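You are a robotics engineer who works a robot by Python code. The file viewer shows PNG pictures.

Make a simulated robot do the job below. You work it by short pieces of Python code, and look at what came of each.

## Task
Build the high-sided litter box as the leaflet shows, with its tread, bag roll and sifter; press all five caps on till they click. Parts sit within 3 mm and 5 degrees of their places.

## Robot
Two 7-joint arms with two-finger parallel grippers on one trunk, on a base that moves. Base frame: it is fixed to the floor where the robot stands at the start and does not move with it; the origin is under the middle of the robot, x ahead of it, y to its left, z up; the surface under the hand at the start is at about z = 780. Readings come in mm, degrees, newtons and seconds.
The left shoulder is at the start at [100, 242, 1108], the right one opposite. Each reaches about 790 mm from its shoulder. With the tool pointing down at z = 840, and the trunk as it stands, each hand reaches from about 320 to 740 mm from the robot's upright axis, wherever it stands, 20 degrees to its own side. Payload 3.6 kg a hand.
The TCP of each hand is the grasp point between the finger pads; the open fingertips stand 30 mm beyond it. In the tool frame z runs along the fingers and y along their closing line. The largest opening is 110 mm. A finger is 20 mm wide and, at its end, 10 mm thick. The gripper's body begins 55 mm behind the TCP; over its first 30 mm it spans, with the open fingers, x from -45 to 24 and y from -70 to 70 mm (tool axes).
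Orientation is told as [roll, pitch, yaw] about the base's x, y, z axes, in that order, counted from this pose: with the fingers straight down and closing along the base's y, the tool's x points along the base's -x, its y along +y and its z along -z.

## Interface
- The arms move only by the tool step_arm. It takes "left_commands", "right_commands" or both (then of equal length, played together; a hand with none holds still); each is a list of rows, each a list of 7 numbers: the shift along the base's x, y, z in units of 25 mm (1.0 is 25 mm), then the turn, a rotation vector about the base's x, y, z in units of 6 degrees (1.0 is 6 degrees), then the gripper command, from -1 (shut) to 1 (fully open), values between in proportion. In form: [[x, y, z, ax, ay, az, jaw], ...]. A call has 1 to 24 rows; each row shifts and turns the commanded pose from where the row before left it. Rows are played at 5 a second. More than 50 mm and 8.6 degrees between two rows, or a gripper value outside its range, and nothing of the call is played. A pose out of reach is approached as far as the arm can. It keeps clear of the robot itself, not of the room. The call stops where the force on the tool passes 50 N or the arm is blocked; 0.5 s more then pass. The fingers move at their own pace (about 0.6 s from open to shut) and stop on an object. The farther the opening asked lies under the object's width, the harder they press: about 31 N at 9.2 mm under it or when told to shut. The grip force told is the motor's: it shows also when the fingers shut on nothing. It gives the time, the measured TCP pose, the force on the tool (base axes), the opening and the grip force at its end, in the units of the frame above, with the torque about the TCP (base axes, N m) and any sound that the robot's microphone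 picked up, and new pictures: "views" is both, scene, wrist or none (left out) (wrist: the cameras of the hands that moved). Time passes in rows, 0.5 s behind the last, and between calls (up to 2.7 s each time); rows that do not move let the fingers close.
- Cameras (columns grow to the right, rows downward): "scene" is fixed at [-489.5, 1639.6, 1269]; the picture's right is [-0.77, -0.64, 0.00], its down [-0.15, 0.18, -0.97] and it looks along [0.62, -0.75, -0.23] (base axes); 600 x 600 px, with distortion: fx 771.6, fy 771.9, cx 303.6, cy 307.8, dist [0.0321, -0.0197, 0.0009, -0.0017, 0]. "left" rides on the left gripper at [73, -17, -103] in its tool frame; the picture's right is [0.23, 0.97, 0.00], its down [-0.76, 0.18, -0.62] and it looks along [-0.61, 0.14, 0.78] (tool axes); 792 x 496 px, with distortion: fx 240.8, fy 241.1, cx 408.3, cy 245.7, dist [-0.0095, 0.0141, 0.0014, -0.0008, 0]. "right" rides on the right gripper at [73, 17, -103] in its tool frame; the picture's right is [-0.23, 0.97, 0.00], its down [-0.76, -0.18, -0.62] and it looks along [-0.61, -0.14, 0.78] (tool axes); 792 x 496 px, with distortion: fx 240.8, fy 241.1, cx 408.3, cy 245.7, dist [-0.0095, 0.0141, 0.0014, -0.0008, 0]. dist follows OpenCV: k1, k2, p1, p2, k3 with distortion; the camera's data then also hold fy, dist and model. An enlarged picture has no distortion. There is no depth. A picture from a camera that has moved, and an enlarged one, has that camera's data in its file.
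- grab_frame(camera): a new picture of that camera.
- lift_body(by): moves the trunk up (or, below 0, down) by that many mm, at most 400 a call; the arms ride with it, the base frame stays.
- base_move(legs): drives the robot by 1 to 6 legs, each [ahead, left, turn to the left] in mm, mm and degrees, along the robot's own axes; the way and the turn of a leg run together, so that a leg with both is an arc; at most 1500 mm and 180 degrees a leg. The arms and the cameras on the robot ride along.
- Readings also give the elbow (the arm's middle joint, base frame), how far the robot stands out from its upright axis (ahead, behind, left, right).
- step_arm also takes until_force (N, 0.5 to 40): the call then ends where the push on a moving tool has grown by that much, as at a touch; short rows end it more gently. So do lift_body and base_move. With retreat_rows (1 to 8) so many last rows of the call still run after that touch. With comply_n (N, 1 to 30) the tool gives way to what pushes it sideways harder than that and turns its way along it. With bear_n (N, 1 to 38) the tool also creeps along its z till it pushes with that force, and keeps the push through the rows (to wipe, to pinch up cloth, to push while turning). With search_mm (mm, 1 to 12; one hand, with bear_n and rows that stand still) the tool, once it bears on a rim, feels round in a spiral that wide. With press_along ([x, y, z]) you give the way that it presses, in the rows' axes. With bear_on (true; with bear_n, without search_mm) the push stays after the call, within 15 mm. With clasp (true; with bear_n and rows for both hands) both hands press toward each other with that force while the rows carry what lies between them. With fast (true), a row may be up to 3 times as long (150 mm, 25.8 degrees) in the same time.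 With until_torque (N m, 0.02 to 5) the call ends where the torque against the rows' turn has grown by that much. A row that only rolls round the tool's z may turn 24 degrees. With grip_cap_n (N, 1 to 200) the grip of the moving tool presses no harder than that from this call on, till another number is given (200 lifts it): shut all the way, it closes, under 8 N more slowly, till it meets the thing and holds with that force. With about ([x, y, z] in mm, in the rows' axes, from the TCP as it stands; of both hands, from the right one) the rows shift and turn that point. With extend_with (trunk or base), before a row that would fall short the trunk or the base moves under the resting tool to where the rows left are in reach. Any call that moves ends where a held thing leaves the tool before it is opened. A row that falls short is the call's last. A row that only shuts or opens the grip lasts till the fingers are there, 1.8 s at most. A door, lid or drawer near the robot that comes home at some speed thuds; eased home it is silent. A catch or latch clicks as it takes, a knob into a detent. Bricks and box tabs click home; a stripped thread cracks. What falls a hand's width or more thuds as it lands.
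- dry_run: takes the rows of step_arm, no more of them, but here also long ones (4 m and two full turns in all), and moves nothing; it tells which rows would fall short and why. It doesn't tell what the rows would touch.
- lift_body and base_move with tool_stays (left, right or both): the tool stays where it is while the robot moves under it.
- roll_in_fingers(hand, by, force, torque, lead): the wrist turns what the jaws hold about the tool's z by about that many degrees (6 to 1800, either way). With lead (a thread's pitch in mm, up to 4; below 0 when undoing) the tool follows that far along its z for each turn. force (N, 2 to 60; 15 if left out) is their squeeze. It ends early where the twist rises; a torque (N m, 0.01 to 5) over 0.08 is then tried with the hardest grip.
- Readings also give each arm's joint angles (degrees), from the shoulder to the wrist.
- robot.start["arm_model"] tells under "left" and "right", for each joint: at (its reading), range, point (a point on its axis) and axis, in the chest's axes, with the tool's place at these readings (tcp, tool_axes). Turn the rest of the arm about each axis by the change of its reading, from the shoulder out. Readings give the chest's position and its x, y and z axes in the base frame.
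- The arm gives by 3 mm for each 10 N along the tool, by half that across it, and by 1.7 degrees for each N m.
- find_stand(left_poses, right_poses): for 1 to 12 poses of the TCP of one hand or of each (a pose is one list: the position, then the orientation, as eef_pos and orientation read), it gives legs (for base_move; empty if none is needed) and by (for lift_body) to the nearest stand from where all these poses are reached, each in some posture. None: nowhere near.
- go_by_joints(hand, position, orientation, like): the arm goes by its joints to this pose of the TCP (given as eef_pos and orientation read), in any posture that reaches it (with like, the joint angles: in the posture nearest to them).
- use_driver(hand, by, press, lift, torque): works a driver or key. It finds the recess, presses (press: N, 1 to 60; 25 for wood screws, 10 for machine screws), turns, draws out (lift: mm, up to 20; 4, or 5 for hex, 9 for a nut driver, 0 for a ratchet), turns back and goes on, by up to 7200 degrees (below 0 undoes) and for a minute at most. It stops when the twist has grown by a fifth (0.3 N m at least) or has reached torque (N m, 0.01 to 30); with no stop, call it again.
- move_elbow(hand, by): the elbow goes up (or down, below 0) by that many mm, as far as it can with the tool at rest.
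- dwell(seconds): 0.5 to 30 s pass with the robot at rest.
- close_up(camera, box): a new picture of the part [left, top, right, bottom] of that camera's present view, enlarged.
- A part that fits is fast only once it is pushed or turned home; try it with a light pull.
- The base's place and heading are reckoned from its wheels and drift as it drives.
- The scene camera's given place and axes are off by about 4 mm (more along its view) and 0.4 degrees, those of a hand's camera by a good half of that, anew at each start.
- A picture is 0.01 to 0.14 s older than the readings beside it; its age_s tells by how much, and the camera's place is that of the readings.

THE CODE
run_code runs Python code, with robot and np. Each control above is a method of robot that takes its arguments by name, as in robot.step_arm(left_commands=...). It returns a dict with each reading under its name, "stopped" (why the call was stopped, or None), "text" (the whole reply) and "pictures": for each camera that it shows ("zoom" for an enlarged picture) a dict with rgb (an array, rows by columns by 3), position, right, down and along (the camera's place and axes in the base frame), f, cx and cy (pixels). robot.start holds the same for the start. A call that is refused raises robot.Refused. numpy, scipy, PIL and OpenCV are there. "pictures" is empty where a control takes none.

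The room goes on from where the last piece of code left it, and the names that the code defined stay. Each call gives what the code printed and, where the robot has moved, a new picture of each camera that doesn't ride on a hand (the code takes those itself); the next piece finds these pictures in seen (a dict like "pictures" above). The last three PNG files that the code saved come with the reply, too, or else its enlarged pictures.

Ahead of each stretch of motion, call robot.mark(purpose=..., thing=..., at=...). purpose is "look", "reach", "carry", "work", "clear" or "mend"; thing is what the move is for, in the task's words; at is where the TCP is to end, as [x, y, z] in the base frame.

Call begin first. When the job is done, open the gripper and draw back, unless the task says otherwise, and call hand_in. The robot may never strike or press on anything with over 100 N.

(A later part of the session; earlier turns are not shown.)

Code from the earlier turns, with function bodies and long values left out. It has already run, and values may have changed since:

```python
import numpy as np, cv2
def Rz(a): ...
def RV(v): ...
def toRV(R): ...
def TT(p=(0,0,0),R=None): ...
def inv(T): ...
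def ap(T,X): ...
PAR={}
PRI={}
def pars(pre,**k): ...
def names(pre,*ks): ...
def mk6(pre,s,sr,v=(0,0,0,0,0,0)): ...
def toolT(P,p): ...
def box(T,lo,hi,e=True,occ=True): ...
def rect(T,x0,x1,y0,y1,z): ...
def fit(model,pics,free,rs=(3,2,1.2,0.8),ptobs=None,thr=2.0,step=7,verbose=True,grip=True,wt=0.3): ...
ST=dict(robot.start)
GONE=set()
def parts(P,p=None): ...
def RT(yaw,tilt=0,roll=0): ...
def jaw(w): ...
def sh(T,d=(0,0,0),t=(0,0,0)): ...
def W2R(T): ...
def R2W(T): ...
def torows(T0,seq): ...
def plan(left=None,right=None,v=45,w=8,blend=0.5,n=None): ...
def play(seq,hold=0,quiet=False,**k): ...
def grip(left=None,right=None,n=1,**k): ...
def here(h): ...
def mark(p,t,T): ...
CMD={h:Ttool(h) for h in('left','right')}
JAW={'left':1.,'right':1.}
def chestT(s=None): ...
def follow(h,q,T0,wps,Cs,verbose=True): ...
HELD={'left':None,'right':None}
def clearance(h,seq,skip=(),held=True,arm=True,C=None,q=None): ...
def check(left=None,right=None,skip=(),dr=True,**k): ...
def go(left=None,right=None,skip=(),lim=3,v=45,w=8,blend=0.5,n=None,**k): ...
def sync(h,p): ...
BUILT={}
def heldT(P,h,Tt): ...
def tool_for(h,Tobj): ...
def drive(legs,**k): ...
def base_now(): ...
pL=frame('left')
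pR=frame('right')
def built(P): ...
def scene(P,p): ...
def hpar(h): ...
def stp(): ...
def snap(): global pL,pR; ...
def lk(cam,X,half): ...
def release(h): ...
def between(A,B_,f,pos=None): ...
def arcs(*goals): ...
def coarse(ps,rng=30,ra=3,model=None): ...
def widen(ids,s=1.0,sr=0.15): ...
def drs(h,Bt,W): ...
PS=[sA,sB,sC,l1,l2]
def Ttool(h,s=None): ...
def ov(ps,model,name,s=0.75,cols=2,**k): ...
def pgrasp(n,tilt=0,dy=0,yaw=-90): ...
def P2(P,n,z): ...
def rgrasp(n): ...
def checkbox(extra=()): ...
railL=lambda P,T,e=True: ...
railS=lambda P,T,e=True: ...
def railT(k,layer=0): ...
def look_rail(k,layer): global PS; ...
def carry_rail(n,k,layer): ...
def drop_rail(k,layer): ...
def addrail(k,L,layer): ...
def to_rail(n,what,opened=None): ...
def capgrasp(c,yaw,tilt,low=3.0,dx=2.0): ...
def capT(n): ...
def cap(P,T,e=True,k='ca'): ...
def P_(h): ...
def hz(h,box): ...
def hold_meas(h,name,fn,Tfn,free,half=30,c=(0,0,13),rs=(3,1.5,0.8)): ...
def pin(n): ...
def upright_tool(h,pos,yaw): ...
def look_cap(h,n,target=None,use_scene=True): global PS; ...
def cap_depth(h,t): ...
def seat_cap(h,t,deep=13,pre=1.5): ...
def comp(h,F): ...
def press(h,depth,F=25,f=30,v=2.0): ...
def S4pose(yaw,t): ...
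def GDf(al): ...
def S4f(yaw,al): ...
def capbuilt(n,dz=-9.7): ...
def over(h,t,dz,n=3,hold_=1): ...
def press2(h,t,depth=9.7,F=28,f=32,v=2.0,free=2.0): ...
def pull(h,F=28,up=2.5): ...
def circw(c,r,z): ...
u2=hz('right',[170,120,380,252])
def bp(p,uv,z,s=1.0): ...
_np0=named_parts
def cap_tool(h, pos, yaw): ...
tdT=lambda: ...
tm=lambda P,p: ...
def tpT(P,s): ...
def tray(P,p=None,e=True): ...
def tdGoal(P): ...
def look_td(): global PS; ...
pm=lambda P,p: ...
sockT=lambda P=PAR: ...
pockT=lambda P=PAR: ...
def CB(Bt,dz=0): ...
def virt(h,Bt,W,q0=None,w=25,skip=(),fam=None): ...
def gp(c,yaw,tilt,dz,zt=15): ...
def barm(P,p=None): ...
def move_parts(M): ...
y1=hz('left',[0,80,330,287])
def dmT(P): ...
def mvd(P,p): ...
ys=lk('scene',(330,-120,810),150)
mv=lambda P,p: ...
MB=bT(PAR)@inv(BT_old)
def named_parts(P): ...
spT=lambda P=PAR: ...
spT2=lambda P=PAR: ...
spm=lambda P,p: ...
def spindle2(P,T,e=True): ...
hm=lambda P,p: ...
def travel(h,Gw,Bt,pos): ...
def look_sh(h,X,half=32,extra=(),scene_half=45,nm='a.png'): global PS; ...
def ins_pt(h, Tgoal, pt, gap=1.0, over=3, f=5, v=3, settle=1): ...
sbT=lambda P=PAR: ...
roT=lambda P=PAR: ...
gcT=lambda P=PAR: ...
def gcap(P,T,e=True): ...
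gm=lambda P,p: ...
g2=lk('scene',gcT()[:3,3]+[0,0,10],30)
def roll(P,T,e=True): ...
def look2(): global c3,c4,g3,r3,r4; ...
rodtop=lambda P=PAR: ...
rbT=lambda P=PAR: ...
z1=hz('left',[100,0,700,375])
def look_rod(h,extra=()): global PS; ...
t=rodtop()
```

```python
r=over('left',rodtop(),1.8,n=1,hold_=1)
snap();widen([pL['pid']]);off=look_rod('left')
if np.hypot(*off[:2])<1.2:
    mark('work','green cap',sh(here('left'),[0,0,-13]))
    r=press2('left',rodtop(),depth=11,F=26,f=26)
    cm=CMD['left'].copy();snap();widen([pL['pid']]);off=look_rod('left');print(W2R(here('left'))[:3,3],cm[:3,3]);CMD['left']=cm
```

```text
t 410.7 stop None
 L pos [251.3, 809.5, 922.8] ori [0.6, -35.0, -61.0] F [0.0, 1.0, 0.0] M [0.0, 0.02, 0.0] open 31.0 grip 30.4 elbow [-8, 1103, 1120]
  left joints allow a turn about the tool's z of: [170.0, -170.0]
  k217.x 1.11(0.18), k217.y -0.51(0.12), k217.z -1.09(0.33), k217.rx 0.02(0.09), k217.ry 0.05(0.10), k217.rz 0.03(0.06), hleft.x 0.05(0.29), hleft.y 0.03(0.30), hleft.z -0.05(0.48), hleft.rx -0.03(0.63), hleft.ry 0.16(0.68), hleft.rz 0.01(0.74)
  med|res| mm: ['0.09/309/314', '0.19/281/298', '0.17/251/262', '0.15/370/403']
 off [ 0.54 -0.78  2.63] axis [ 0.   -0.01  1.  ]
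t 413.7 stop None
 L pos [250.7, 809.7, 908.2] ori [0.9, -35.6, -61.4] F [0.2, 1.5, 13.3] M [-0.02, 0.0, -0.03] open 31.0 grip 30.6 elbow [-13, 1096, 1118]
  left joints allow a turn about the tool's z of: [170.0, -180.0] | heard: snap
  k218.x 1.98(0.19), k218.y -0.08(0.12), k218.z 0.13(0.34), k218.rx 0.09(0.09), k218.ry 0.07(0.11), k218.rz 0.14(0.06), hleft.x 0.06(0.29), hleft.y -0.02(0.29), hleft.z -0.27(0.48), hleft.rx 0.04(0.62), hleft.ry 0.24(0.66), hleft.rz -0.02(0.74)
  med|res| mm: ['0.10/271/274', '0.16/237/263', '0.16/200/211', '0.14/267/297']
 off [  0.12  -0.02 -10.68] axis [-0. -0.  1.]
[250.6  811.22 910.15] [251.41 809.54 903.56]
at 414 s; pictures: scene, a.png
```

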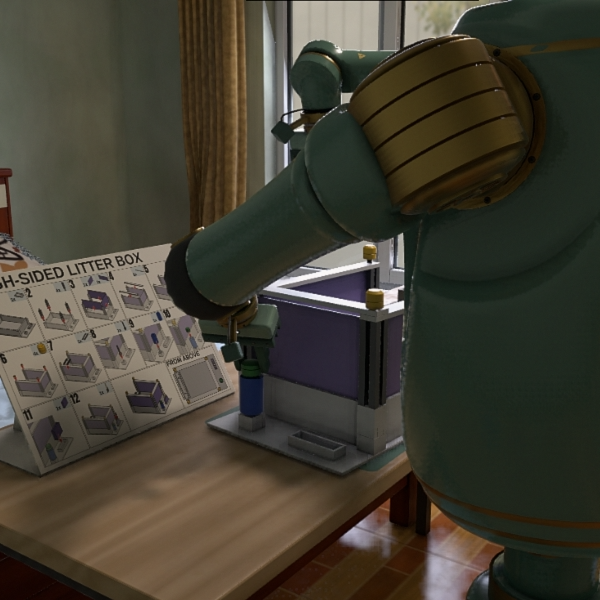

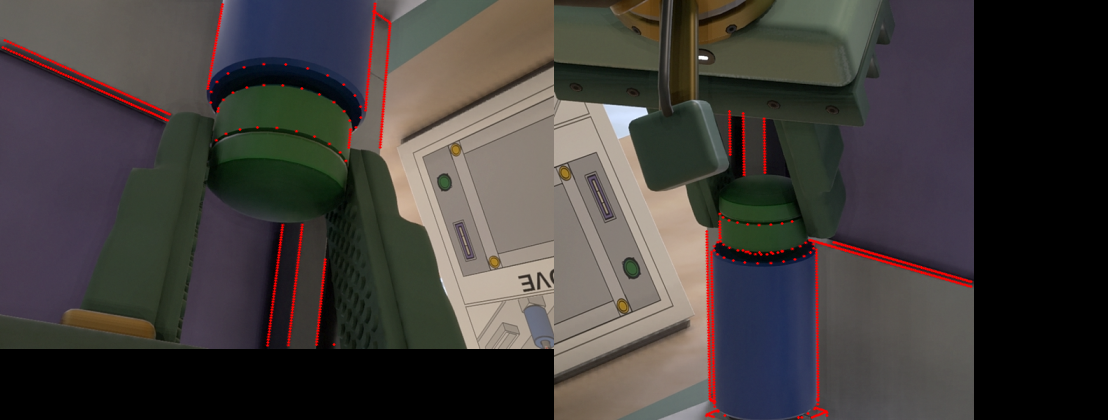

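```python
z0=lk('scene',rodtop()+[0,0,-35],60)
r=pull('left',F=26,up=3.0)
z1=lk('scene',rodtop()+[0,0,-35],60)
for k in('rb.z','sb.z'):PRI[k]=(0,3)
sv={k:PAR[k] for k in names('rb')+names('sb')}
cm=CMD['left'].copy();snap();widen([pL['pid']]);fit(scene,[hz('left',[250,20,600,240]),hz('left',[0,0,420,263]),z1],names(pL['pid'])+['rb.z','sb.z'],rs=(3,2,1))
print(heldT(PAR,'left',toolT(PAR,pL))[:3,3]-rodtop(dict(PAR,**sv)));PAR.update(sv)
ov([z0,z1],None,'a.png',0.75)
```

```text
t 415.2 stop None
 L pos [249.8, 810.5, 914.9] ori [0.5, -35.2, -61.1] F [1.0, -1.8, -1.0] M [-0.16, -0.09, -0.01] open 31.0 grip 30.3 elbow [-14, 1101, 1116]
  left joints allow a turn about the tool's z of: [170.0, -170.0]
  k220.x 0.76(0.23), k220.y -0.61(0.19), k220.z -0.73(0.38), k220.rx 0.06(0.11), k220.ry 0.06(0.13), k220.rz 0.07(0.08), rb.z 1.55(0.24), sb.z -0.84(0.42)
  med|res| mm: ['0.22/289/313', '0.22/244/268', '0.22/391/425']
[-0.46  0.69 -7.23]
at 415 s; pictures: scene, a.png
```

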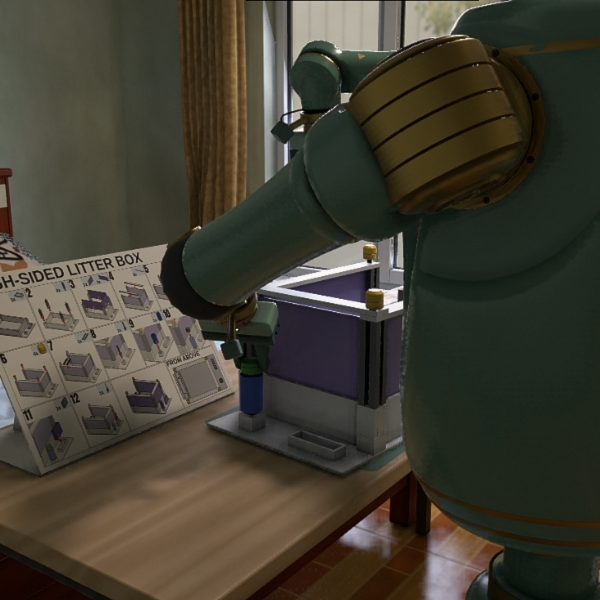

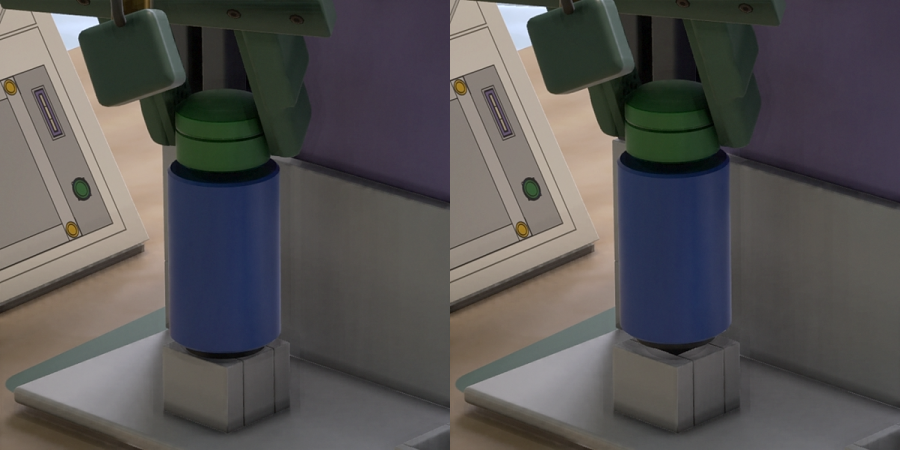

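```python
T0=here('left')
r=play({'left':[(W2R(sh(T0,[0.3,-0.5,-d])),-1.) for d in(1.5,3,4.5,5.5,5.5)]},until_force=4)
z2=lk('scene',rodtop()+[0,0,-35],60)
mark('clear','green cap',sh(here('left'),[-25,50,60]))
grip(left=54,n=2)
release('left');BUILT['GC']=lambda P:gcap(P,TT(rodtop(P)+[0,0,-10.7]))
z3=lk('scene',rodtop()+[0,0,-35],60)
ov([z0,z2,z3],scene,'a.png',0.6,cols=3)
```

```text
(left off its aim by 2.4 mm 0.4 deg; aim reset)
t 416.8 stop stopped in row 5 (left hand): the force on the tool changed by as much as was asked; the commanded pose now lies on the row's line, as far along as the tool got
 L pos [251.4, 810.3, 910.2] ori [0.6, -35.4, -61.1] F [0.0, -0.6, 0.3] M [-0.07, 0.03, -0.01] open 31.0 grip 31.3 elbow [-14, 1097, 1114]
  left joints allow a turn about the tool's z of: [170.0, -180.0] | stopped in row 5 (left hand): the force on the tool changed by as much as was asked; the commanded pose now lies on the row's line, as far along as the tool got
t 417.6 stop None
 L pos [251.1, 810.2, 910.2] ori [0.5, -35.2, -61.1] F [-0.8, 0.4, -0.2] M [0.0, -0.02, 0.0] open 53.9 grip 0.0 elbow [-14, 1100, 1118]
  left joints allow a turn about the tool's z of: [170.0, -180.0]
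at 418 s; pictures: scene, a.png
```

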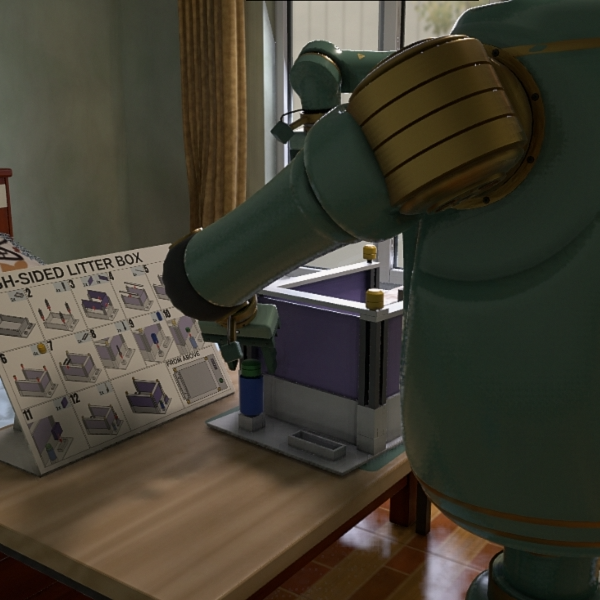

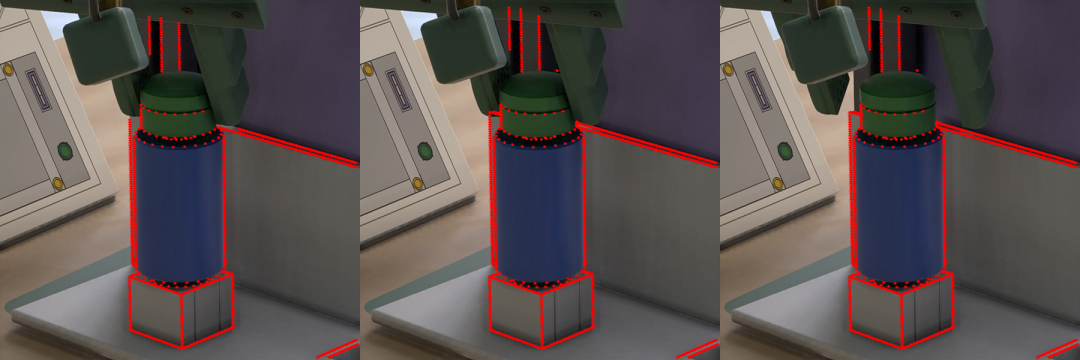

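```python
def Rx(a): return RV([a,0,0])
q=ap(MB,(264.5,-118,0));print(q)
pars('si',x=(q[0],6),y=(q[1],6),z=(800,2),a=(3.6,2),w=(67,3),t=(6,1.5),lb=(77,4),l=(176,6),hw=(24,2),ht=(6,2))
siT=lambda P=PAR:TT((P['si.x'],P['si.y'],P['si.z']),Rz(P['si.a'])@Rx(90))
def sifter(P,T,e=True):
    g=lambda k:P['si.'+k]
    return [box(T,(-g('w')/2,-g('t')/2,0),(g('w')/2,g('t')/2,g('lb')),e),box(T,(-g('hw')/2,-g('ht')/2,g('lb')),(g('hw')/2,g('ht')/2,g('l')),e)]
def sm(P,p): return sifter(P,(inv(MB) if p is u2 else np.eye(4))@siT(P))
ov([u2,y1,ys,g2],sm,'a.png',0.7)
```

```text
[246.73 -94.24   0.  ]
at 418 s; pictures: a.png
```

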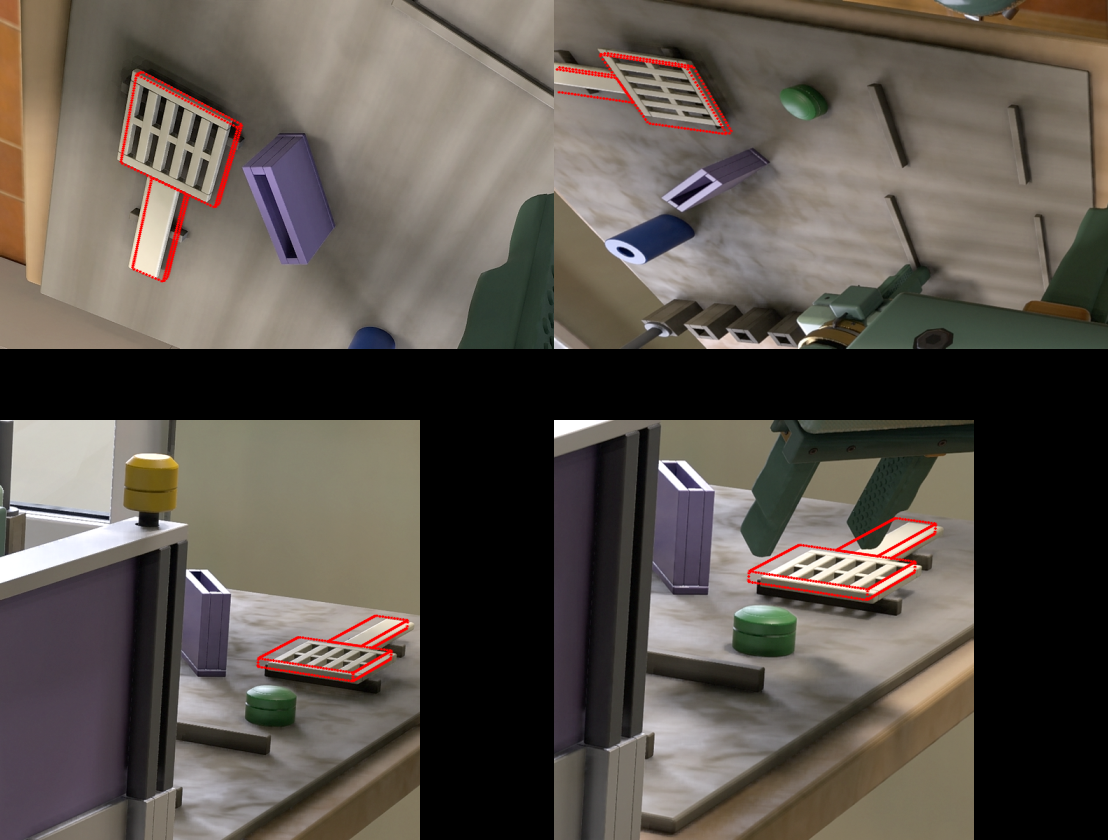

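```python
PAR['si.x']-=3.5;PAR['si.y']-=1.5;PAR['si.t']=5
fit(sm,[u2,y1,ys],['si.x','si.y','si.a'],rs=(2.5,1.5))
fit(sm,[u2,y1,ys],['si.'+k for k in('x','y','z','a','w','t','lb','l','hw','ht')],rs=(1.5,1.0),step=4)
ov([u2,y1,ys,g2],sm,'a.png',0.7)
```

```text
si.x 241.62(0.21), si.y -93.46(0.16), si.a 3.85(0.13)
  med|res| mm: ['0.29/171/203', '0.46/95/123', '0.70/156/216']
  si.x 241.99(0.14), si.y -94.26(0.17), si.z 798.76(0.12), si.a 3.60(0.09), si.w 66.51(0.23), si.t 5.68(0.19), si.lb 77.33(0.25), si.l 178.63(0.62), si.hw 23.68(0.28), si.ht 5.08(0.30)
  med|res| mm: ['0.09/289/363', '0.23/163/218', '0.25/309/386']
at 418 s; pictures: a.png
```

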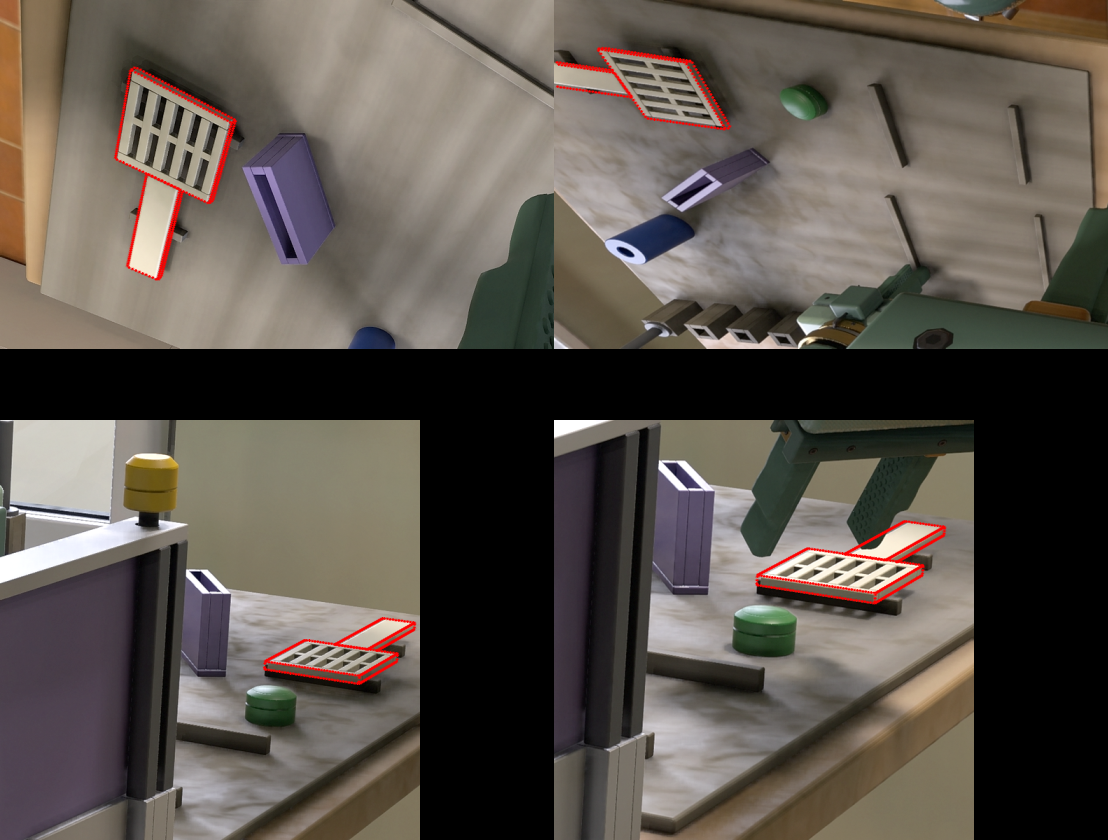

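```python
hoT=lambda P=PAR:P2(P,'ho',P['zb'])
def holder_grasp(T): return T@sh(TT((0,0,46),RT(90,30)),t=(0,0,-12))
def sifter_grasp(T,b=45): return T@TT((0,19.5,116),RT(-90,b))
def named_parts(P):
    d=_np0(P);zb=P['zb'];d.pop('si',None)
    if 'si' not in GONE: d['si']=sifter(P,siT(P),False)
    S=siT(P);d['sisup']=[box(S,(-24,-12,130),(24,-3,142)),box(S,(-44,-12,8),(44,-3,20))]
    d['supp']=[box(MB,(525,0,zb),(650,48,825)),box(MB,(525,165,zb),(650,212,825)),box(MB,(352,18,zb),(503,38,803)),box(MB,(352,192,zb),(503,214,803))]
    return d
GH=holder_grasp(hoT());GSi=sifter_grasp(siT());print(GH,GSi)
hoGoal=lambda P=PAR:pockT(P)@TT((0,0,0),Rz(180))
siGoal=lambda P=PAR:pockT(P)@TT((0,0,4))
GHp=holder_grasp(hoGoal());GSp=sifter_grasp(siGoal())
for X in[(-130,-130,0),(-150,-100,-5),(-170,-130,5),(-200,-100,-10),(-120,-60,10)]:
    print(X);B_=TT((X[0],X[1],0),Rz(X[2]))
    virt('left',X,[B_@TT((450,230,1130),RT(-30,30)),sh(GH,[-30,30,190]),sh(GH,t=(0,0,-80)),GH],w=96,skip=('ho','board','table'))
    virt('right',X,[B_@inv(base_now())@here('right'),sh(GSi,[20,-50,190]),sh(GSi,[0,-20,70]),GSi],w=42,skip=('si','board','table'))
    print('   ',drs('left',X,[B_@TT((450,230,1130),RT(-30,30)),sh(GH,[-30,30,190]),GH]),'||',drs('right',X,[sh(GSi,[20,-50,190]),GSi]))
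for X in[(-220,900,8),(-220,850,8),(-220,800,10),(-220,850,15)]:
    print(X);B_=TT((X[0],X[1],0),Rz(X[2]))
    virt('left',X,[B_@TT((430,150,1130),RT(-99,30)),sh(GHp,[0,60,150]),sh(GHp,[0,0,30]),GHp],w=80,skip=('tray','table'))
    virt('right',X,[B_@TT((430,-150,1230),RT(-99,45)),sh(GSp,[0,30,200]),sh(GSp,[0,0,70]),GSp],w=24,skip=('tray','table'))
```

```text
[[  -0.69   -0.61    0.4   329.03]
 [  -0.53    0.79    0.3  -118.61]
 [  -0.5     0.     -0.87  843.24]
 [   0.      0.      0.      1.  ]] [[  -0.04    1.     -0.04  249.27]
 [   0.71    0.06    0.71 -210.03]
 [   0.71    0.     -0.71  818.26]
 [   0.      0.      0.      1.  ]]
(-130, -130, 0)
 clear left (15 rows): finger-sisup 34@14, finger-si 34@14 | q [78, -3, -119, 77, 82, -95, 163] margin 1
      elbow [ 103.   71. 1010.] wrist [ 254. -176. 1008.] err 0.1
 clear right (13 rows): finger-sisup 14@12, body-sisup 53@12 | q [52, 41, -89, 93, -92, 39, -74] margin 29
      elbow [ 101. -553. 1078.] wrist [ 258. -344.  953.] err 0.0
    every row is in reach || every row is in reach
(-150, -100, -5)
 clear left (16 rows): finger-sisup 34@15, finger-si 34@15 | q [80, -4, -121, 72, 85, -92, 162] margin 3
      elbow [ 125.   82. 1028.] wrist [ 254. -176. 1008.] err 0.0
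 clear right (14 rows): finger-sisup 14@13, body-sisup 53@13 | q [53, 36, -87, 83, -87, 48, -88] margin 37
      elbow [  65. -521. 1076.] wrist [ 258. -344.  953.] err 0.0
    every row is in reach || right hand would fall short: row 2 (row 2: the arm would meet the other arm; short by 25.0 mm and 0.0 degrees; another posture of 
(-170, -130, 5)
 clear left (14 rows): finger-sisup 34@13, finger-si 34@13 | q [70, -9, -107, 59, 73, -94, 145] margin 11
      elbow [  90.   58. 1056.] wrist [ 254. -176. 1008.] err 0.0
 clear right (13 rows): finger-sisup 14@12, body-sisup 53@12 | q [52, 43, -87, 89, -86, 40, -80] margin 33
      elbow [  93. -543. 1084.] wrist [ 258. -344.  953.] err 0.0
    every row is in reach || every row is in reach
(-200, -100, -10)
 clear left (16 rows): finger-sisup 34@15, finger-si 34@15 | q [78, 2, -117, 66, 84, -89, 155] margin 8
      elbow [ 120.   77. 1052.] wrist [ 254. -176. 1008.] err 0.2
 clear right (14 rows): finger-sisup 14@13, body-sisup 53@13 | q [57, 21, -84, 62, -85, 60, -102] margin 41
      elbow [  30. -473. 1076.] wrist [ 258. -344.  953.] err 0.0
    every row is in reach || right hand would fall short: row 1, 2 (row 1: the arm would meet the other arm; short by 79.0 mm and 15.0 degrees; the last pose i
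(-120, -60, 10)
 clear left (15 rows): finger-sisup 34@14, finger-si 34@14 | q [54, -23, -90, 48, 54, -105, 140] margin 0
      elbow [ 121.   76. 1081.] wrist [ 259. -166. 1002.] err 15.2
 clear right (13 rows): finger-sisup 14@12, body-sisup 53@12 | q [49, 62, -95, 102, -72, 28, -89] margin 22
      elbow [ 116. -532. 1121.] wrist [ 258. -344.  953.] err 0.0
    every row is in reach || every row is in reach
(-220, 900, 8)
 clear left (12 rows): finger-S3 24@10, body-S3 35@11, finger-Wend 36@10, body-Wend 48@10, finger-Wnear 50@10, body-GC 52@11 | q [53, -1, -82, 70, 82, -68, -15] margin 22
      elbow [  31. 1141. 1052.] wrist [ 186.  900. 1007.] err 0.0
 clear right (10 rows): finger-S3 39@9, finger-Rend 39@7, finger-Rnear 43@7, finger-Wend 44@7, finger-C3 54@6 | q [89, 2, -126, 85, -132, 122, -38] margin 21
      elbow [ 172.  721. 1212.] wrist [ 187.  953. 1040.] err 0.0
(-220, 850, 8)
 clear left (11 rows): finger-S3 24@9, body-S3 35@10, finger-Wend 36@9, body-Wend 48@9, finger-Wnear 50@9, body-GC 52@10 | q [52, 7, -80, 78, 84, -70, -16] margin 30
      elbow [  21. 1135. 1045.] wrist [ 186.  900. 1007.] err 0.0
 clear right (10 rows): finger-S3 39@9, finger-Rend 39@7, finger-Rnear 43@7, finger-Wend 44@7, finger-C3 54@6 | q [87, -6, -125, 74, -131, 124, -42] margin 14
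      elbow [ 158.  716. 1203.] wrist [ 187.  953. 1040.] err 0.0
(-220, 800, 10)
 clear left (11 rows): finger-S3 24@9, body-S3 35@10, finger-Wend 36@9, body-Wend 48@9, finger-Wnear 50@9, body-GC 52@10 | q [51, 13, -78, 82, 87, -71, -21] margin 33
      elbow [   2. 1121. 1045.] wrist [ 186.  900. 1007.] err 0.0
 clear right (11 rows): finger-S3 39@10, finger-Rend 39@8, finger-Rnear 43@8, finger-Wend 44@8, finger-C3 54@7 | q [85, -12, -124, 63, -132, 128, -47] margin 8
      elbow [ 147.  710. 1192.] wrist [ 187.  953. 1040.] err 0.0
(-220, 850, 15)
 clear left (12 rows): finger-S3 24@10, body-S3 35@11, finger-Wend 36@10, body-Wend 48@10, finger-Wnear 50@10, body-GC 52@11 | q [53, -2, -81, 69, 87, -71, -23] margin 21
      elbow [  -0. 1118. 1052.] wrist [ 186.  900. 1007.] err 0.0
 clear right (10 rows): finger-S3 39@9, finger-Rend 39@7, finger-Rnear 43@7, finger-Wend 44@7, finger-C3 54@6 | q [88, 3, -125, 83, -129, 123, -35] margin 21
      elbow [ 191.  717. 1207.] wrist [ 187.  953. 1040.] err 0.0
at 418 s; pictures: scene
```

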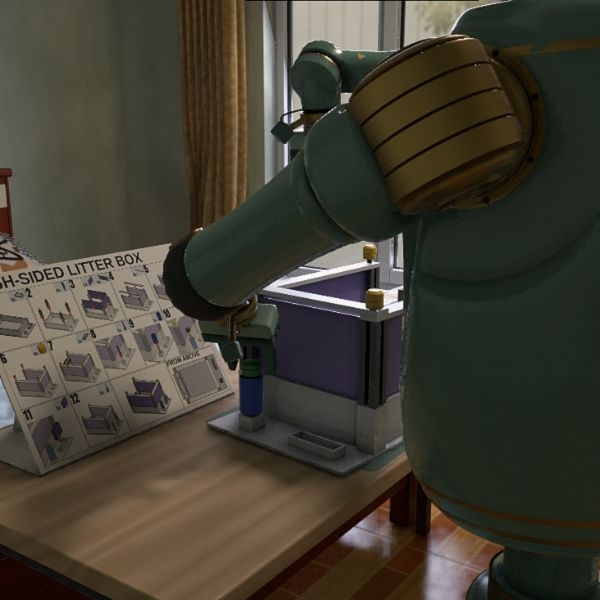

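```python
for X in[(-200,-190,5),(-190,-170,5),(-200,-220,8),(-210,-170,0)]:
    print(X);B_=TT((X[0],X[1],0),Rz(X[2]))
    virt('left',X,[B_@TT((470,200,1130),RT(-30,30)),sh(GH,[10,30,170]),sh(GH,t=(0,0,-80)),GH],w=96,skip=('ho','board','table'))
    virt('right',X,[B_@inv(base_now())@here('right'),sh(GSi,[20,-50,190]),sh(GSi,[0,-20,70]),GSi],w=42,skip=('si','board','table'))
    print('   ',drs('left',X,[B_@TT((450,230,1130),RT(-30,30)),sh(GH,[-30,30,190]),GH]))
L0=here('left');PLt=base_now()@TT((470,200,1120),RT(-25,30))
WL=[(sh(L0,t=(0,0,-50)),54),(sh(L0,[-55,115,130]),70),(PLt,96)]
seq,d,ok=check(left=WL);print(d,ok)
```

```text
(-200, -190, 5)
 clear left (14 rows): finger-sisup 34@13, finger-si 34@13 | q [64, 0, -92, 62, 62, -97, 135] margin 21
      elbow [  61.   36. 1050.] wrist [ 254. -176. 1008.] err 0.0
 clear right (13 rows): finger-sisup 14@12, body-sisup 53@12 | q [53, 32, -85, 79, -90, 43, -76] margin 39
      elbow [  94. -549. 1075.] wrist [ 258. -344.  953.] err 0.0
    every row is in reach
(-190, -170, 5)
 clear left (14 rows): finger-sisup 34@13, finger-si 34@13 | q [64, -2, -93, 62, 63, -98, 137] margin 19
      elbow [  68.   42. 1048.] wrist [ 254. -176. 1008.] err 0.0
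 clear right (13 rows): finger-sisup 14@12, body-sisup 53@12 | q [53, 36, -86, 83, -89, 42, -77] margin 37
      elbow [  94. -548. 1077.] wrist [ 258. -344.  953.] err 0.0
    every row is in reach
(-200, -220, 8)
 clear left (14 rows): finger-sisup 34@13, finger-si 34@13 | q [64, 1, -92, 63, 60, -94, 131] margin 21
      elbow [  54.   28. 1056.] wrist [ 254. -176. 1008.] err 0.0
 clear right (13 rows): finger-sisup 14@12, body-sisup 53@12 | q [53, 32, -86, 81, -92, 39, -69] margin 37
      elbow [ 112. -563. 1074.] wrist [ 258. -344.  953.] err 0.0
    every row is in reach
(-210, -170, 0)
 clear left (15 rows): finger-sisup 34@14, finger-si 34@14 | q [64, 3, -92, 63, 63, -98, 138] margin 19
      elbow [  66.   41. 1044.] wrist [ 254. -176. 1008.] err 0.0
 clear right (13 rows): finger-sisup 14@12, body-sisup 53@12 | q [55, 26, -84, 71, -87, 49, -86] margin 42
      elbow [  67. -525. 1073.] wrist [ 258. -344.  953.] err 0.0
    every row is in reach
 clear left (12 rows): finger-GC 10@0, finger-RO 17@0, finger-SP 20@0, body-Rend 21@0, finger-Wend 28@0, body-Wend 32@0 | q [85, 58, -74, 125, 97, -91, 69] margin 19
10.366264371325098 True
at 418 s; pictures: scene
```

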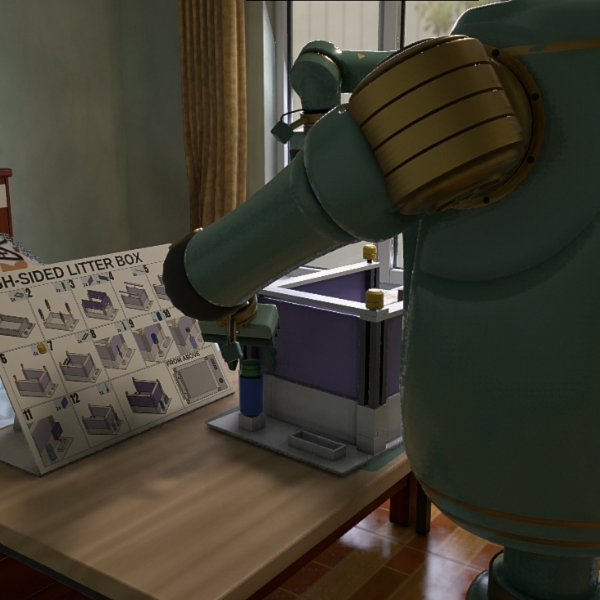

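```python
r=play(seq)
X4=(-205,-180,5)
mark('reach','holder',GH)
r=drive(arcs(X4))
snap();wm=lambda P,p:scene(P,p)+sifter(P,siT(P))
coarse([pL,pR],45,3.6,model=lambda P,p:parts(P,p)+tray(P,p)+built(P)+sifter(P,siT(P)));fit(wm,[pR,pL],stp(),rs=(3,2))
ov([pL,pR],wm,'a.png',0.7);print(base_now()[:3,3],np.degrees(np.arctan2(base_now()[1,0],base_now()[0,0])))
```

```text
t 420.6 stop None
 L pos [122.5, 1161.6, 1121.1] ori [0.3, -29.9, -12.7] F [0.3, -0.1, -0.1] M [0.0, 0.0, -0.01] open 95.7 grip 0.0 elbow [-158, 1399, 1244]
  left joints allow a turn about the tool's z of: [240.0, -100.0]
t 427.5 stop None
 L pos [231.6, 86.3, 1121.8] ori [0.2, -30.0, -15.3] F [0.3, 0.1, 0.4] M [0.02, -0.01, -0.03] open 95.7 grip 0.0 elbow [-40, 334, 1244]
 R pos [322.5, -434.0, 1153.4] ori [0.1, -10.0, -85.2] F [-0.6, 0.1, -0.7] M [0.0, -0.03, 0.0] open 45.3 grip 0.0 elbow [128, -621, 1340]
 base [-192.8, -189.1, 9.8] stands out [523.0, 301.0, 557.0, 551.0]
 coarse [  8.05  -3.   -27.    -0.6 ] median 2.2
 coarse [  8.87  -1.   -26.    -0.2 ] median 6.02
  st12.x -8.21(0.39), st12.y 5.47(0.98), st12.a -4.34(0.06)
  med|res| mm: ['0.54/204/218']
[-201.01 -183.63    0.  ] 5.4648604449186955
at 427 s; pictures: scene, a.png
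```

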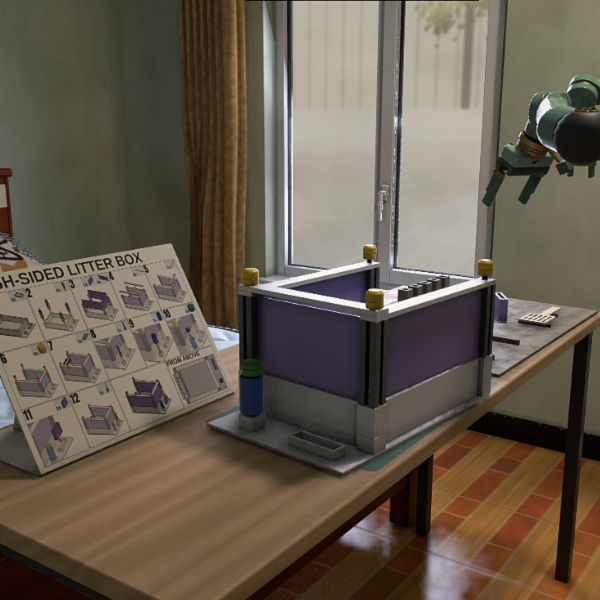

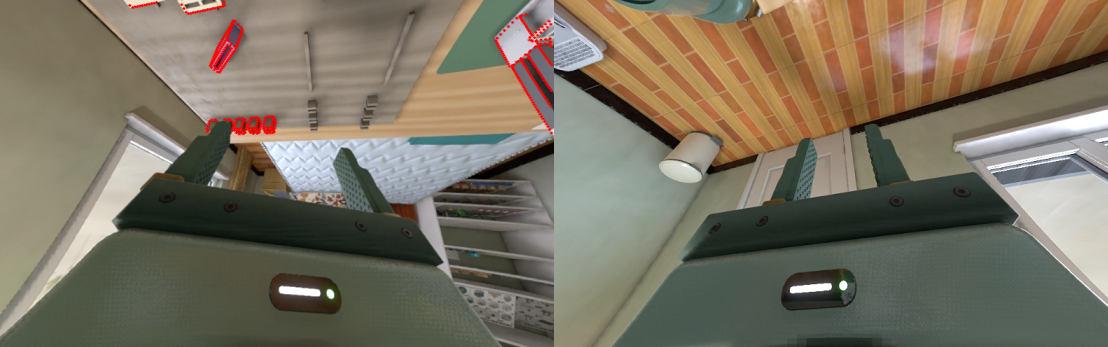

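```python
L0=here('left');PH=sh(GH,t=(0,0,-75))
WL=[(between(L0,PH,0.55,pos=(300,-60,1010)),98),(PH,98)]
follow('left',np.array(ST['left_joint angles']),L0,[w[0] for w in WL]+[GH],R2W(chestT()))
check(left=WL+[(GH,98)],skip=('ho',))
r=go(left=WL)
```

```text
wp 0 [  80   24  -88  104   79 -106  121] minmargin 20 err 0.0 elbow [ 104  190 1186] low 1186
  wp 1 [  55   -2  -72   75   60 -123  140] minmargin 21 err 0.1 elbow [  75   49 1069] low 1069
  wp 2 [  52   -4  -71   59   44 -102  125] minmargin 19 err 0.0 elbow [  64   37 1058] low 1058
 clear left (11 rows): finger-board 25@10, finger-table 33@10, finger-sisup 34@10, finger-si 34@10 | q [62, -2, -88, 59, 59, -97, 132] margin 20
 clear left (9 rows): finger-ho 41@8 | q [66, 0, -87, 75, 71, -116, 146] margin 20
t 429.7 stop None
 L pos [298.9, -110.9, 906.8] ori [0.1, -29.8, 42.0] F [-0.1, -0.1, 0.9] M [0.01, 0.01, 0.0] open 97.7 grip 0.0 elbow [101, 79, 1134]
  left joints allow a turn about the tool's z of: [320.0, -50.0]
at 430 s; pictures: scene
```

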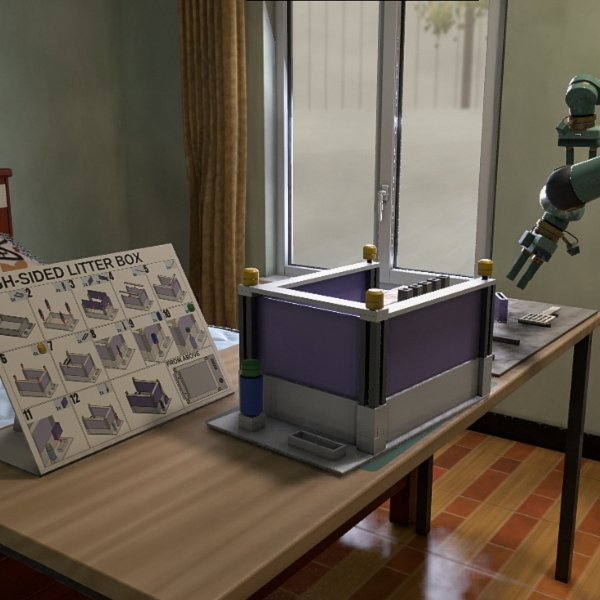

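```python
snap();widen([pL['pid']]);hc=ap(hoT(),(0,0,35))
h1_=lk('left',hc,65);h2_=hz('left',[100,0,700,375]);h3_=lk('scene',hc,50)
fit(wm,[h1_,h2_],names(pL['pid']),rs=(5,3,2))
for k,s_ in dict(x=2,y=2,a=1.5,l=1,w=0.7,h=1,t=0.7).items(): PRI['ho.'+k]=(PAR['ho.'+k],s_)
fit(wm,[h1_,h2_,h3_],names(pL['pid'])+['ho.'+k for k in('x','y','a','l','w','h','t')],rs=(1.5,1,0.6),step=6);sync('left',pL)
ov([h1_,h3_],wm,'a.png',0.75);ov([h1_,h2_],None,'b.png',0.7)
```

```text
k227.x 0.72(0.11), k227.y 0.73(0.11), k227.z -0.62(0.15), k227.rx 0.03(0.03), k227.ry 0.09(0.06), k227.rz 0.18(0.03)
  med|res| mm: ['0.14/333/363', '0.42/537/560']
  k227.x 0.40(0.17), k227.y 1.90(0.17), k227.z -1.01(0.17), k227.rx 0.12(0.03), k227.ry 0.13(0.07), k227.rz 0.26(0.03), ho.x 333.67(0.14), ho.y -113.36(0.13), ho.a -52.25(0.17), ho.l 78.57(0.19), ho.w 19.92(0.15), ho.h 59.50(0.11), ho.t 5.74(0.12)
  med|res| mm: ['0.08/386/424', '0.24/595/643', '0.17/1021/1114']
at 430 s; pictures: a.png, b.png
```

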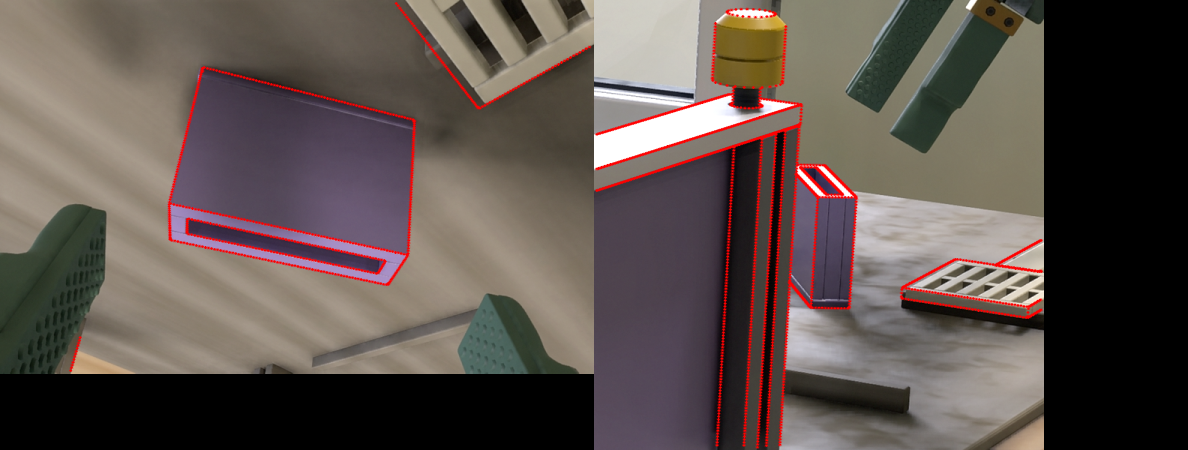

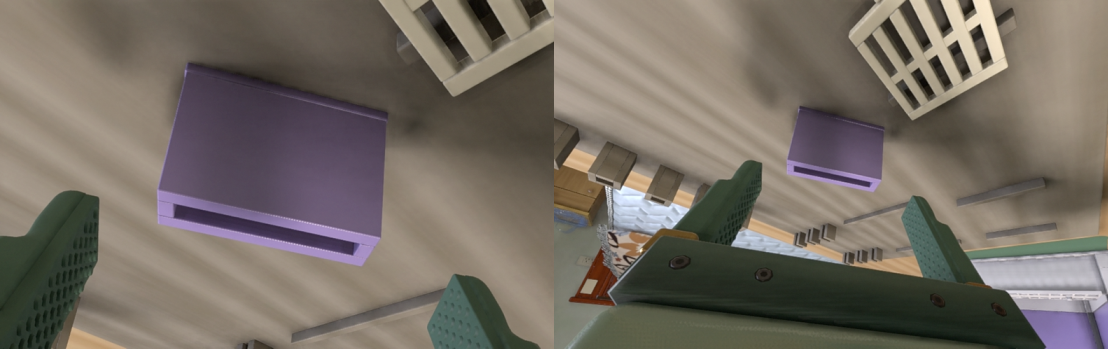

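```python
GH=holder_grasp(hoT())
r=go(left=[(sh(GH,t=(0,0,-25)),98),(GH,96)],skip=(),lim=2,v=20)
```

```text
clear left (5 rows): finger-ho 9@4, finger-board 25@4, finger-table 33@4, finger-si 34@3, finger-sisup 35@4, body-ho 50@4 | q [62, -1, -88, 60, 59, -98, 132] margin 22
t 431.2 stop None
 L pos [332.7, -83.8, 846.0] ori [-0.2, -29.8, 42.1] F [0.3, -0.2, -0.6] M [0.02, 0.03, -0.01] open 95.8 grip 0.1 elbow [89, 68, 1113]
  left joints allow a turn about the tool's z of: [310.0, -40.0]
at 431 s; pictures: scene
```

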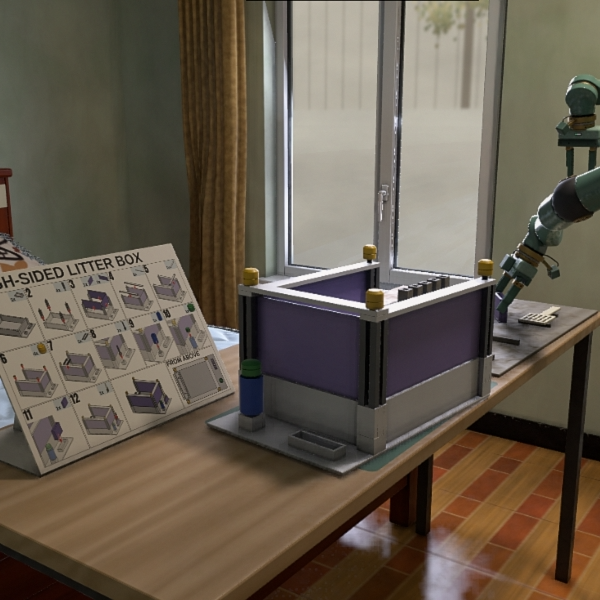

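```python
def look_ho():
    global h4_,h5_
    snap();widen([pL['pid']]);h4_=lk('left',ap(hoT(),(0,0,30)),55);h5_=hz('left',[100,0,700,375])
    fit(wm,[h4_,h5_],names(pL['pid']),rs=(4,2.5,1.5,0.8));ov([h4_,h5_],wm,'a.png',0.7)
look_ho();sync('left',pL);print(ap(inv(GH),here('left')[:3,3]),toRV(inv(GH)[:3,:3]@here('left')[:3,:3]))
```

```text
k229.x -0.83(0.08), k229.y 0.86(0.09), k229.z 1.17(0.13), k229.rx 0.28(0.04), k229.ry -0.20(0.06), k229.rz 0.53(0.04)
  med|res| mm: ['0.13/387/425', '0.22/386/412']
[-4.28 -1.48  0.76] [ 0.51 -0.1   0.47]
at 431 s; pictures: a.png
```

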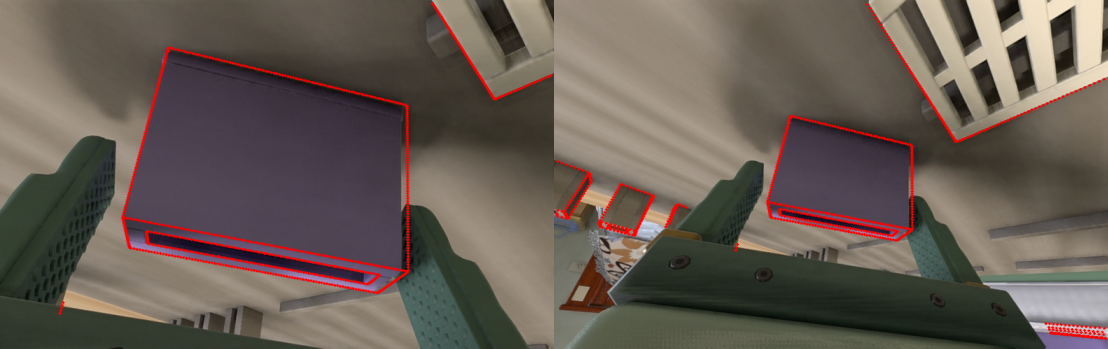

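```python
pars('ho',lb=(79.5,1),wb=(20.5,1),hb=(4,1),tl=(5,1));PAR['ho.l']=77.3;PRI['ho.l']=(77.3,1.5)
def holder(P,T,e=True):
    l=P['ho.l']/2;w=P['ho.w']/2;t=P['ho.t'];tl=P['ho.tl'];a=P['ho.lb']/2;b=P['ho.wb']/2
    return [box(T,(-l,-w,P['ho.hb']),(l,w,P['ho.h']),e),box(T,(-a,-b,0),(a,b,P['ho.hb']),e)]+([rect(T,-l+tl,l-tl,-w+t,w-t,P['ho.h'])] if e else [])
hom=lambda P,p:holder(P,hoT(P))
fit(hom,[h1_,h4_],names(h4_['pid'])+['ho.'+k for k in('x','y','a','l','w','h','t','tl','lb','wb','hb')],rs=(1.5,1,0.6),step=5,thr=1.2)
fit(lambda P,p:hom(P,p),[h1_,h4_,h3_],names(h4_['pid'])+['ho.'+k for k in('x','y','a','l','w','h','t','tl','lb','wb','hb')],rs=(0.6,),step=5,thr=1.2) if False else None
sync('left',pL);GH=holder_grasp(hoT());print(ap(inv(GH),here('left')[:3,3]),toRV(inv(GH)[:3,:3]@here('left')[:3,:3]))
ov([h1_,h4_],hom,'a.png',0.75)
```

```text
k229.x 0.59(0.17), k229.y 1.51(0.12), k229.z -0.88(0.28), k229.rx -0.01(0.13), k229.ry -0.03(0.13), k229.rz 0.02(0.12), ho.x 333.36(0.21), ho.y -113.60(0.20), ho.a -52.15(0.17), ho.l 78.18(0.18), ho.w 19.95(0.21), ho.h 59.82(0.19), ho.t 5.80(0.14), ho.tl 5.44(0.23), ho.lb 79.05(0.42), ho.wb 20.33(0.44), ho.hb 4.52(0.23)
  med|res| mm: ['0.07/545/551', '0.07/665/666']
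[-3.21 -0.82 -1.1 ] [0.28 0.07 0.05]
at 431 s; pictures: a.png
```

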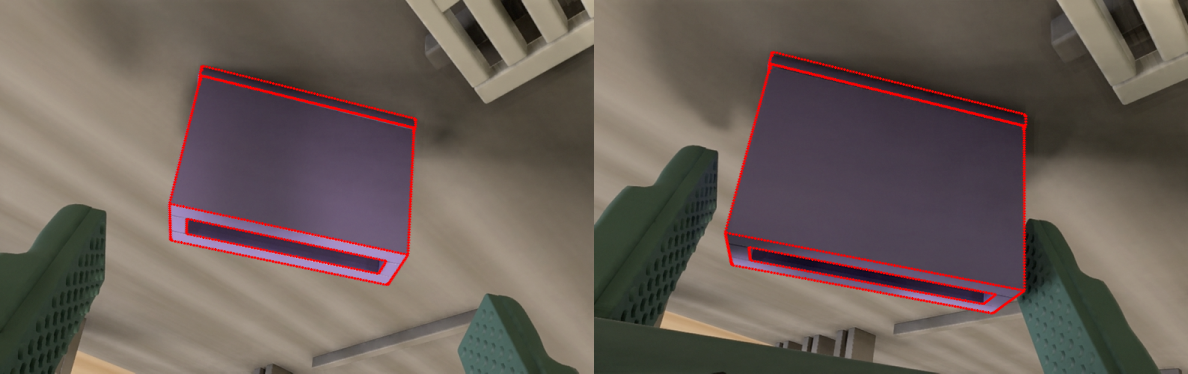

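```python
TL=sh(here('left'),t=(2.5,0.7,0.5))
r=play({'left':[(W2R(TL),jaw(92))]+[(W2R(TL),jaw(86))]+[(W2R(TL),-1.)]*3});JAW['left']=-1.
snap();widen([pL['pid']]);h6_=lk('left',ap(hoT(),(0,0,30)),55);cm=CMD['left'].copy()
for k in names(pL['pid'])[3:]:PRI[k]=(0,0.8)
fit(hom,[h6_],names(pL['pid']),rs=(3,2,1,0.6),step=5,thr=1.2)
XL=inv(toolT(PAR,pL))@hoT();print(XL,ap(XL,(0,0,46)))
HELD['left']=('ho',holder,XL);GONE.add('ho');mk6('hleft',0.6,0.8);ov([h6_],scene,'a.png',0.6)
T2=(-220,885,9)
GHp=tool_for('left',hoGoal());PLt=travel('left',GHp,T2,(460,230,1130))
L0=here('left');R0=here('right');GSi=sifter_grasp(siT());PSi=sh(GSi,[0,-25,80])
WL=[sh(L0,[0,0,70]),between(L0,PLt,0.4,pos=(320,-20,1020)),PLt]
WR=[(between(R0,PSi,0.6,pos=(275,-330,1000)),42),(PSi,42)]
sL=plan(WL,None)['left'];sR=plan(None,WR)['right'];print(len(sL),len(sR))
dl=max(0,len(sL)+1-len(sR));sR=[(CMD['right'].copy(),JAW['right'])]*dl+sR;sL=sL+[sL[-1]]*(len(sR)-len(sL))
seq={'left':sL,'right':sR}
clearance('left',sL);clearance('right',sR)
print([int(np.linalg.norm(a[0][:3,3]-b[0][:3,3])) for a,b in zip(sL,sR)])
ii=np.unique(np.round(np.linspace(0,len(sL)-1,min(len(sL),24))).astype(int))
print(robot.dry_run(**{h+'_commands':torows(CMD[h],[seq[h][i] for i in ii]) for h in seq})['text'])
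```

```text
t 432.6 stop None
 L pos [330.3, -85.0, 845.0] ori [-0.2, -29.8, 42.1] F [-0.8, 0.2, 0.6] M [-0.02, 0.0, -0.01] open 78.1 grip 31.5 elbow [93, 64, 1112]
  left joints allow a turn about the tool's z of: [310.0, -40.0]
  k231.x 0.12(0.21), k231.y 2.12(0.20), k231.z 0.72(0.24), k231.rx 0.06(0.37), k231.ry -0.27(0.25), k231.rz -0.08(0.26)
  med|res| mm: ['0.08/608/610']
[[-0.   -0.86 -0.5  23.8 ]
 [-1.    0.   -0.    0.31]
 [ 0.    0.5  -0.86 52.67]
 [ 0.    0.    0.    1.  ]] [ 0.67  0.17 12.91]
20 9
 clear left (21 rows): held-board 11@0, held-sisup 18@0, held-table 19@0, held-si 26@0, finger-board 38@0, finger-si 41@0 | q [79, 55, -62, 99, 144, -109, -21] margin 20
 clear right (21 rows):  | q [61, 43, -85, 95, -92, 47, -68] margin 36
[452, 430, 427, 431, 436, 442, 449, 457, 465, 473, 480, 488, 478, 454, 435, 420, 411, 406, 403, 401, 398]
every row is in reach
at 433 s; pictures: scene, a.png
```

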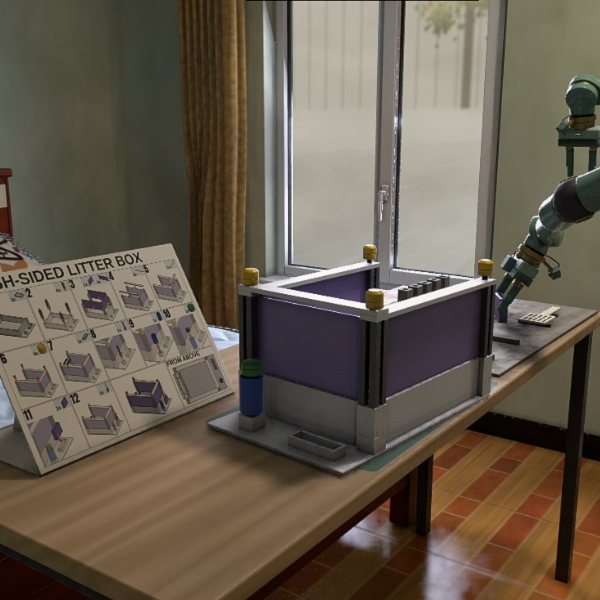

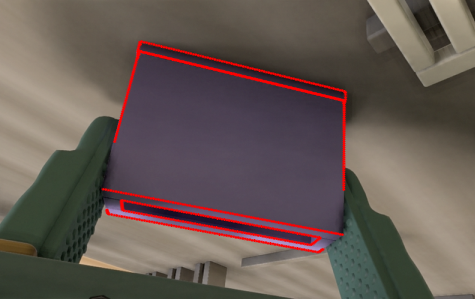

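```python
mark('reach','sifter',GSi)
r=play(seq)
```

```text
t 437.3 stop None
 L pos [222.3, 115.2, 1129.4] ori [0.0, -30.6, -90.3] F [0.1, 0.7, -0.8] M [-0.02, -0.01, 0.0] open 78.2 grip 31.1 elbow [-34, 332, 1245]
 R pos [257.4, -209.6, 897.6] ori [-0.2, 45.0, -82.3] F [-0.9, -0.4, -0.4] M [0.0, -0.01, -0.01] open 42.0 grip 0.0 elbow [130, -577, 1123]
  left joints allow a turn about the tool's z of: [190.0, -230.0] | right joints allow a turn about the tool's z of: [240.0, -100.0]
at 437 s; pictures: scene
```

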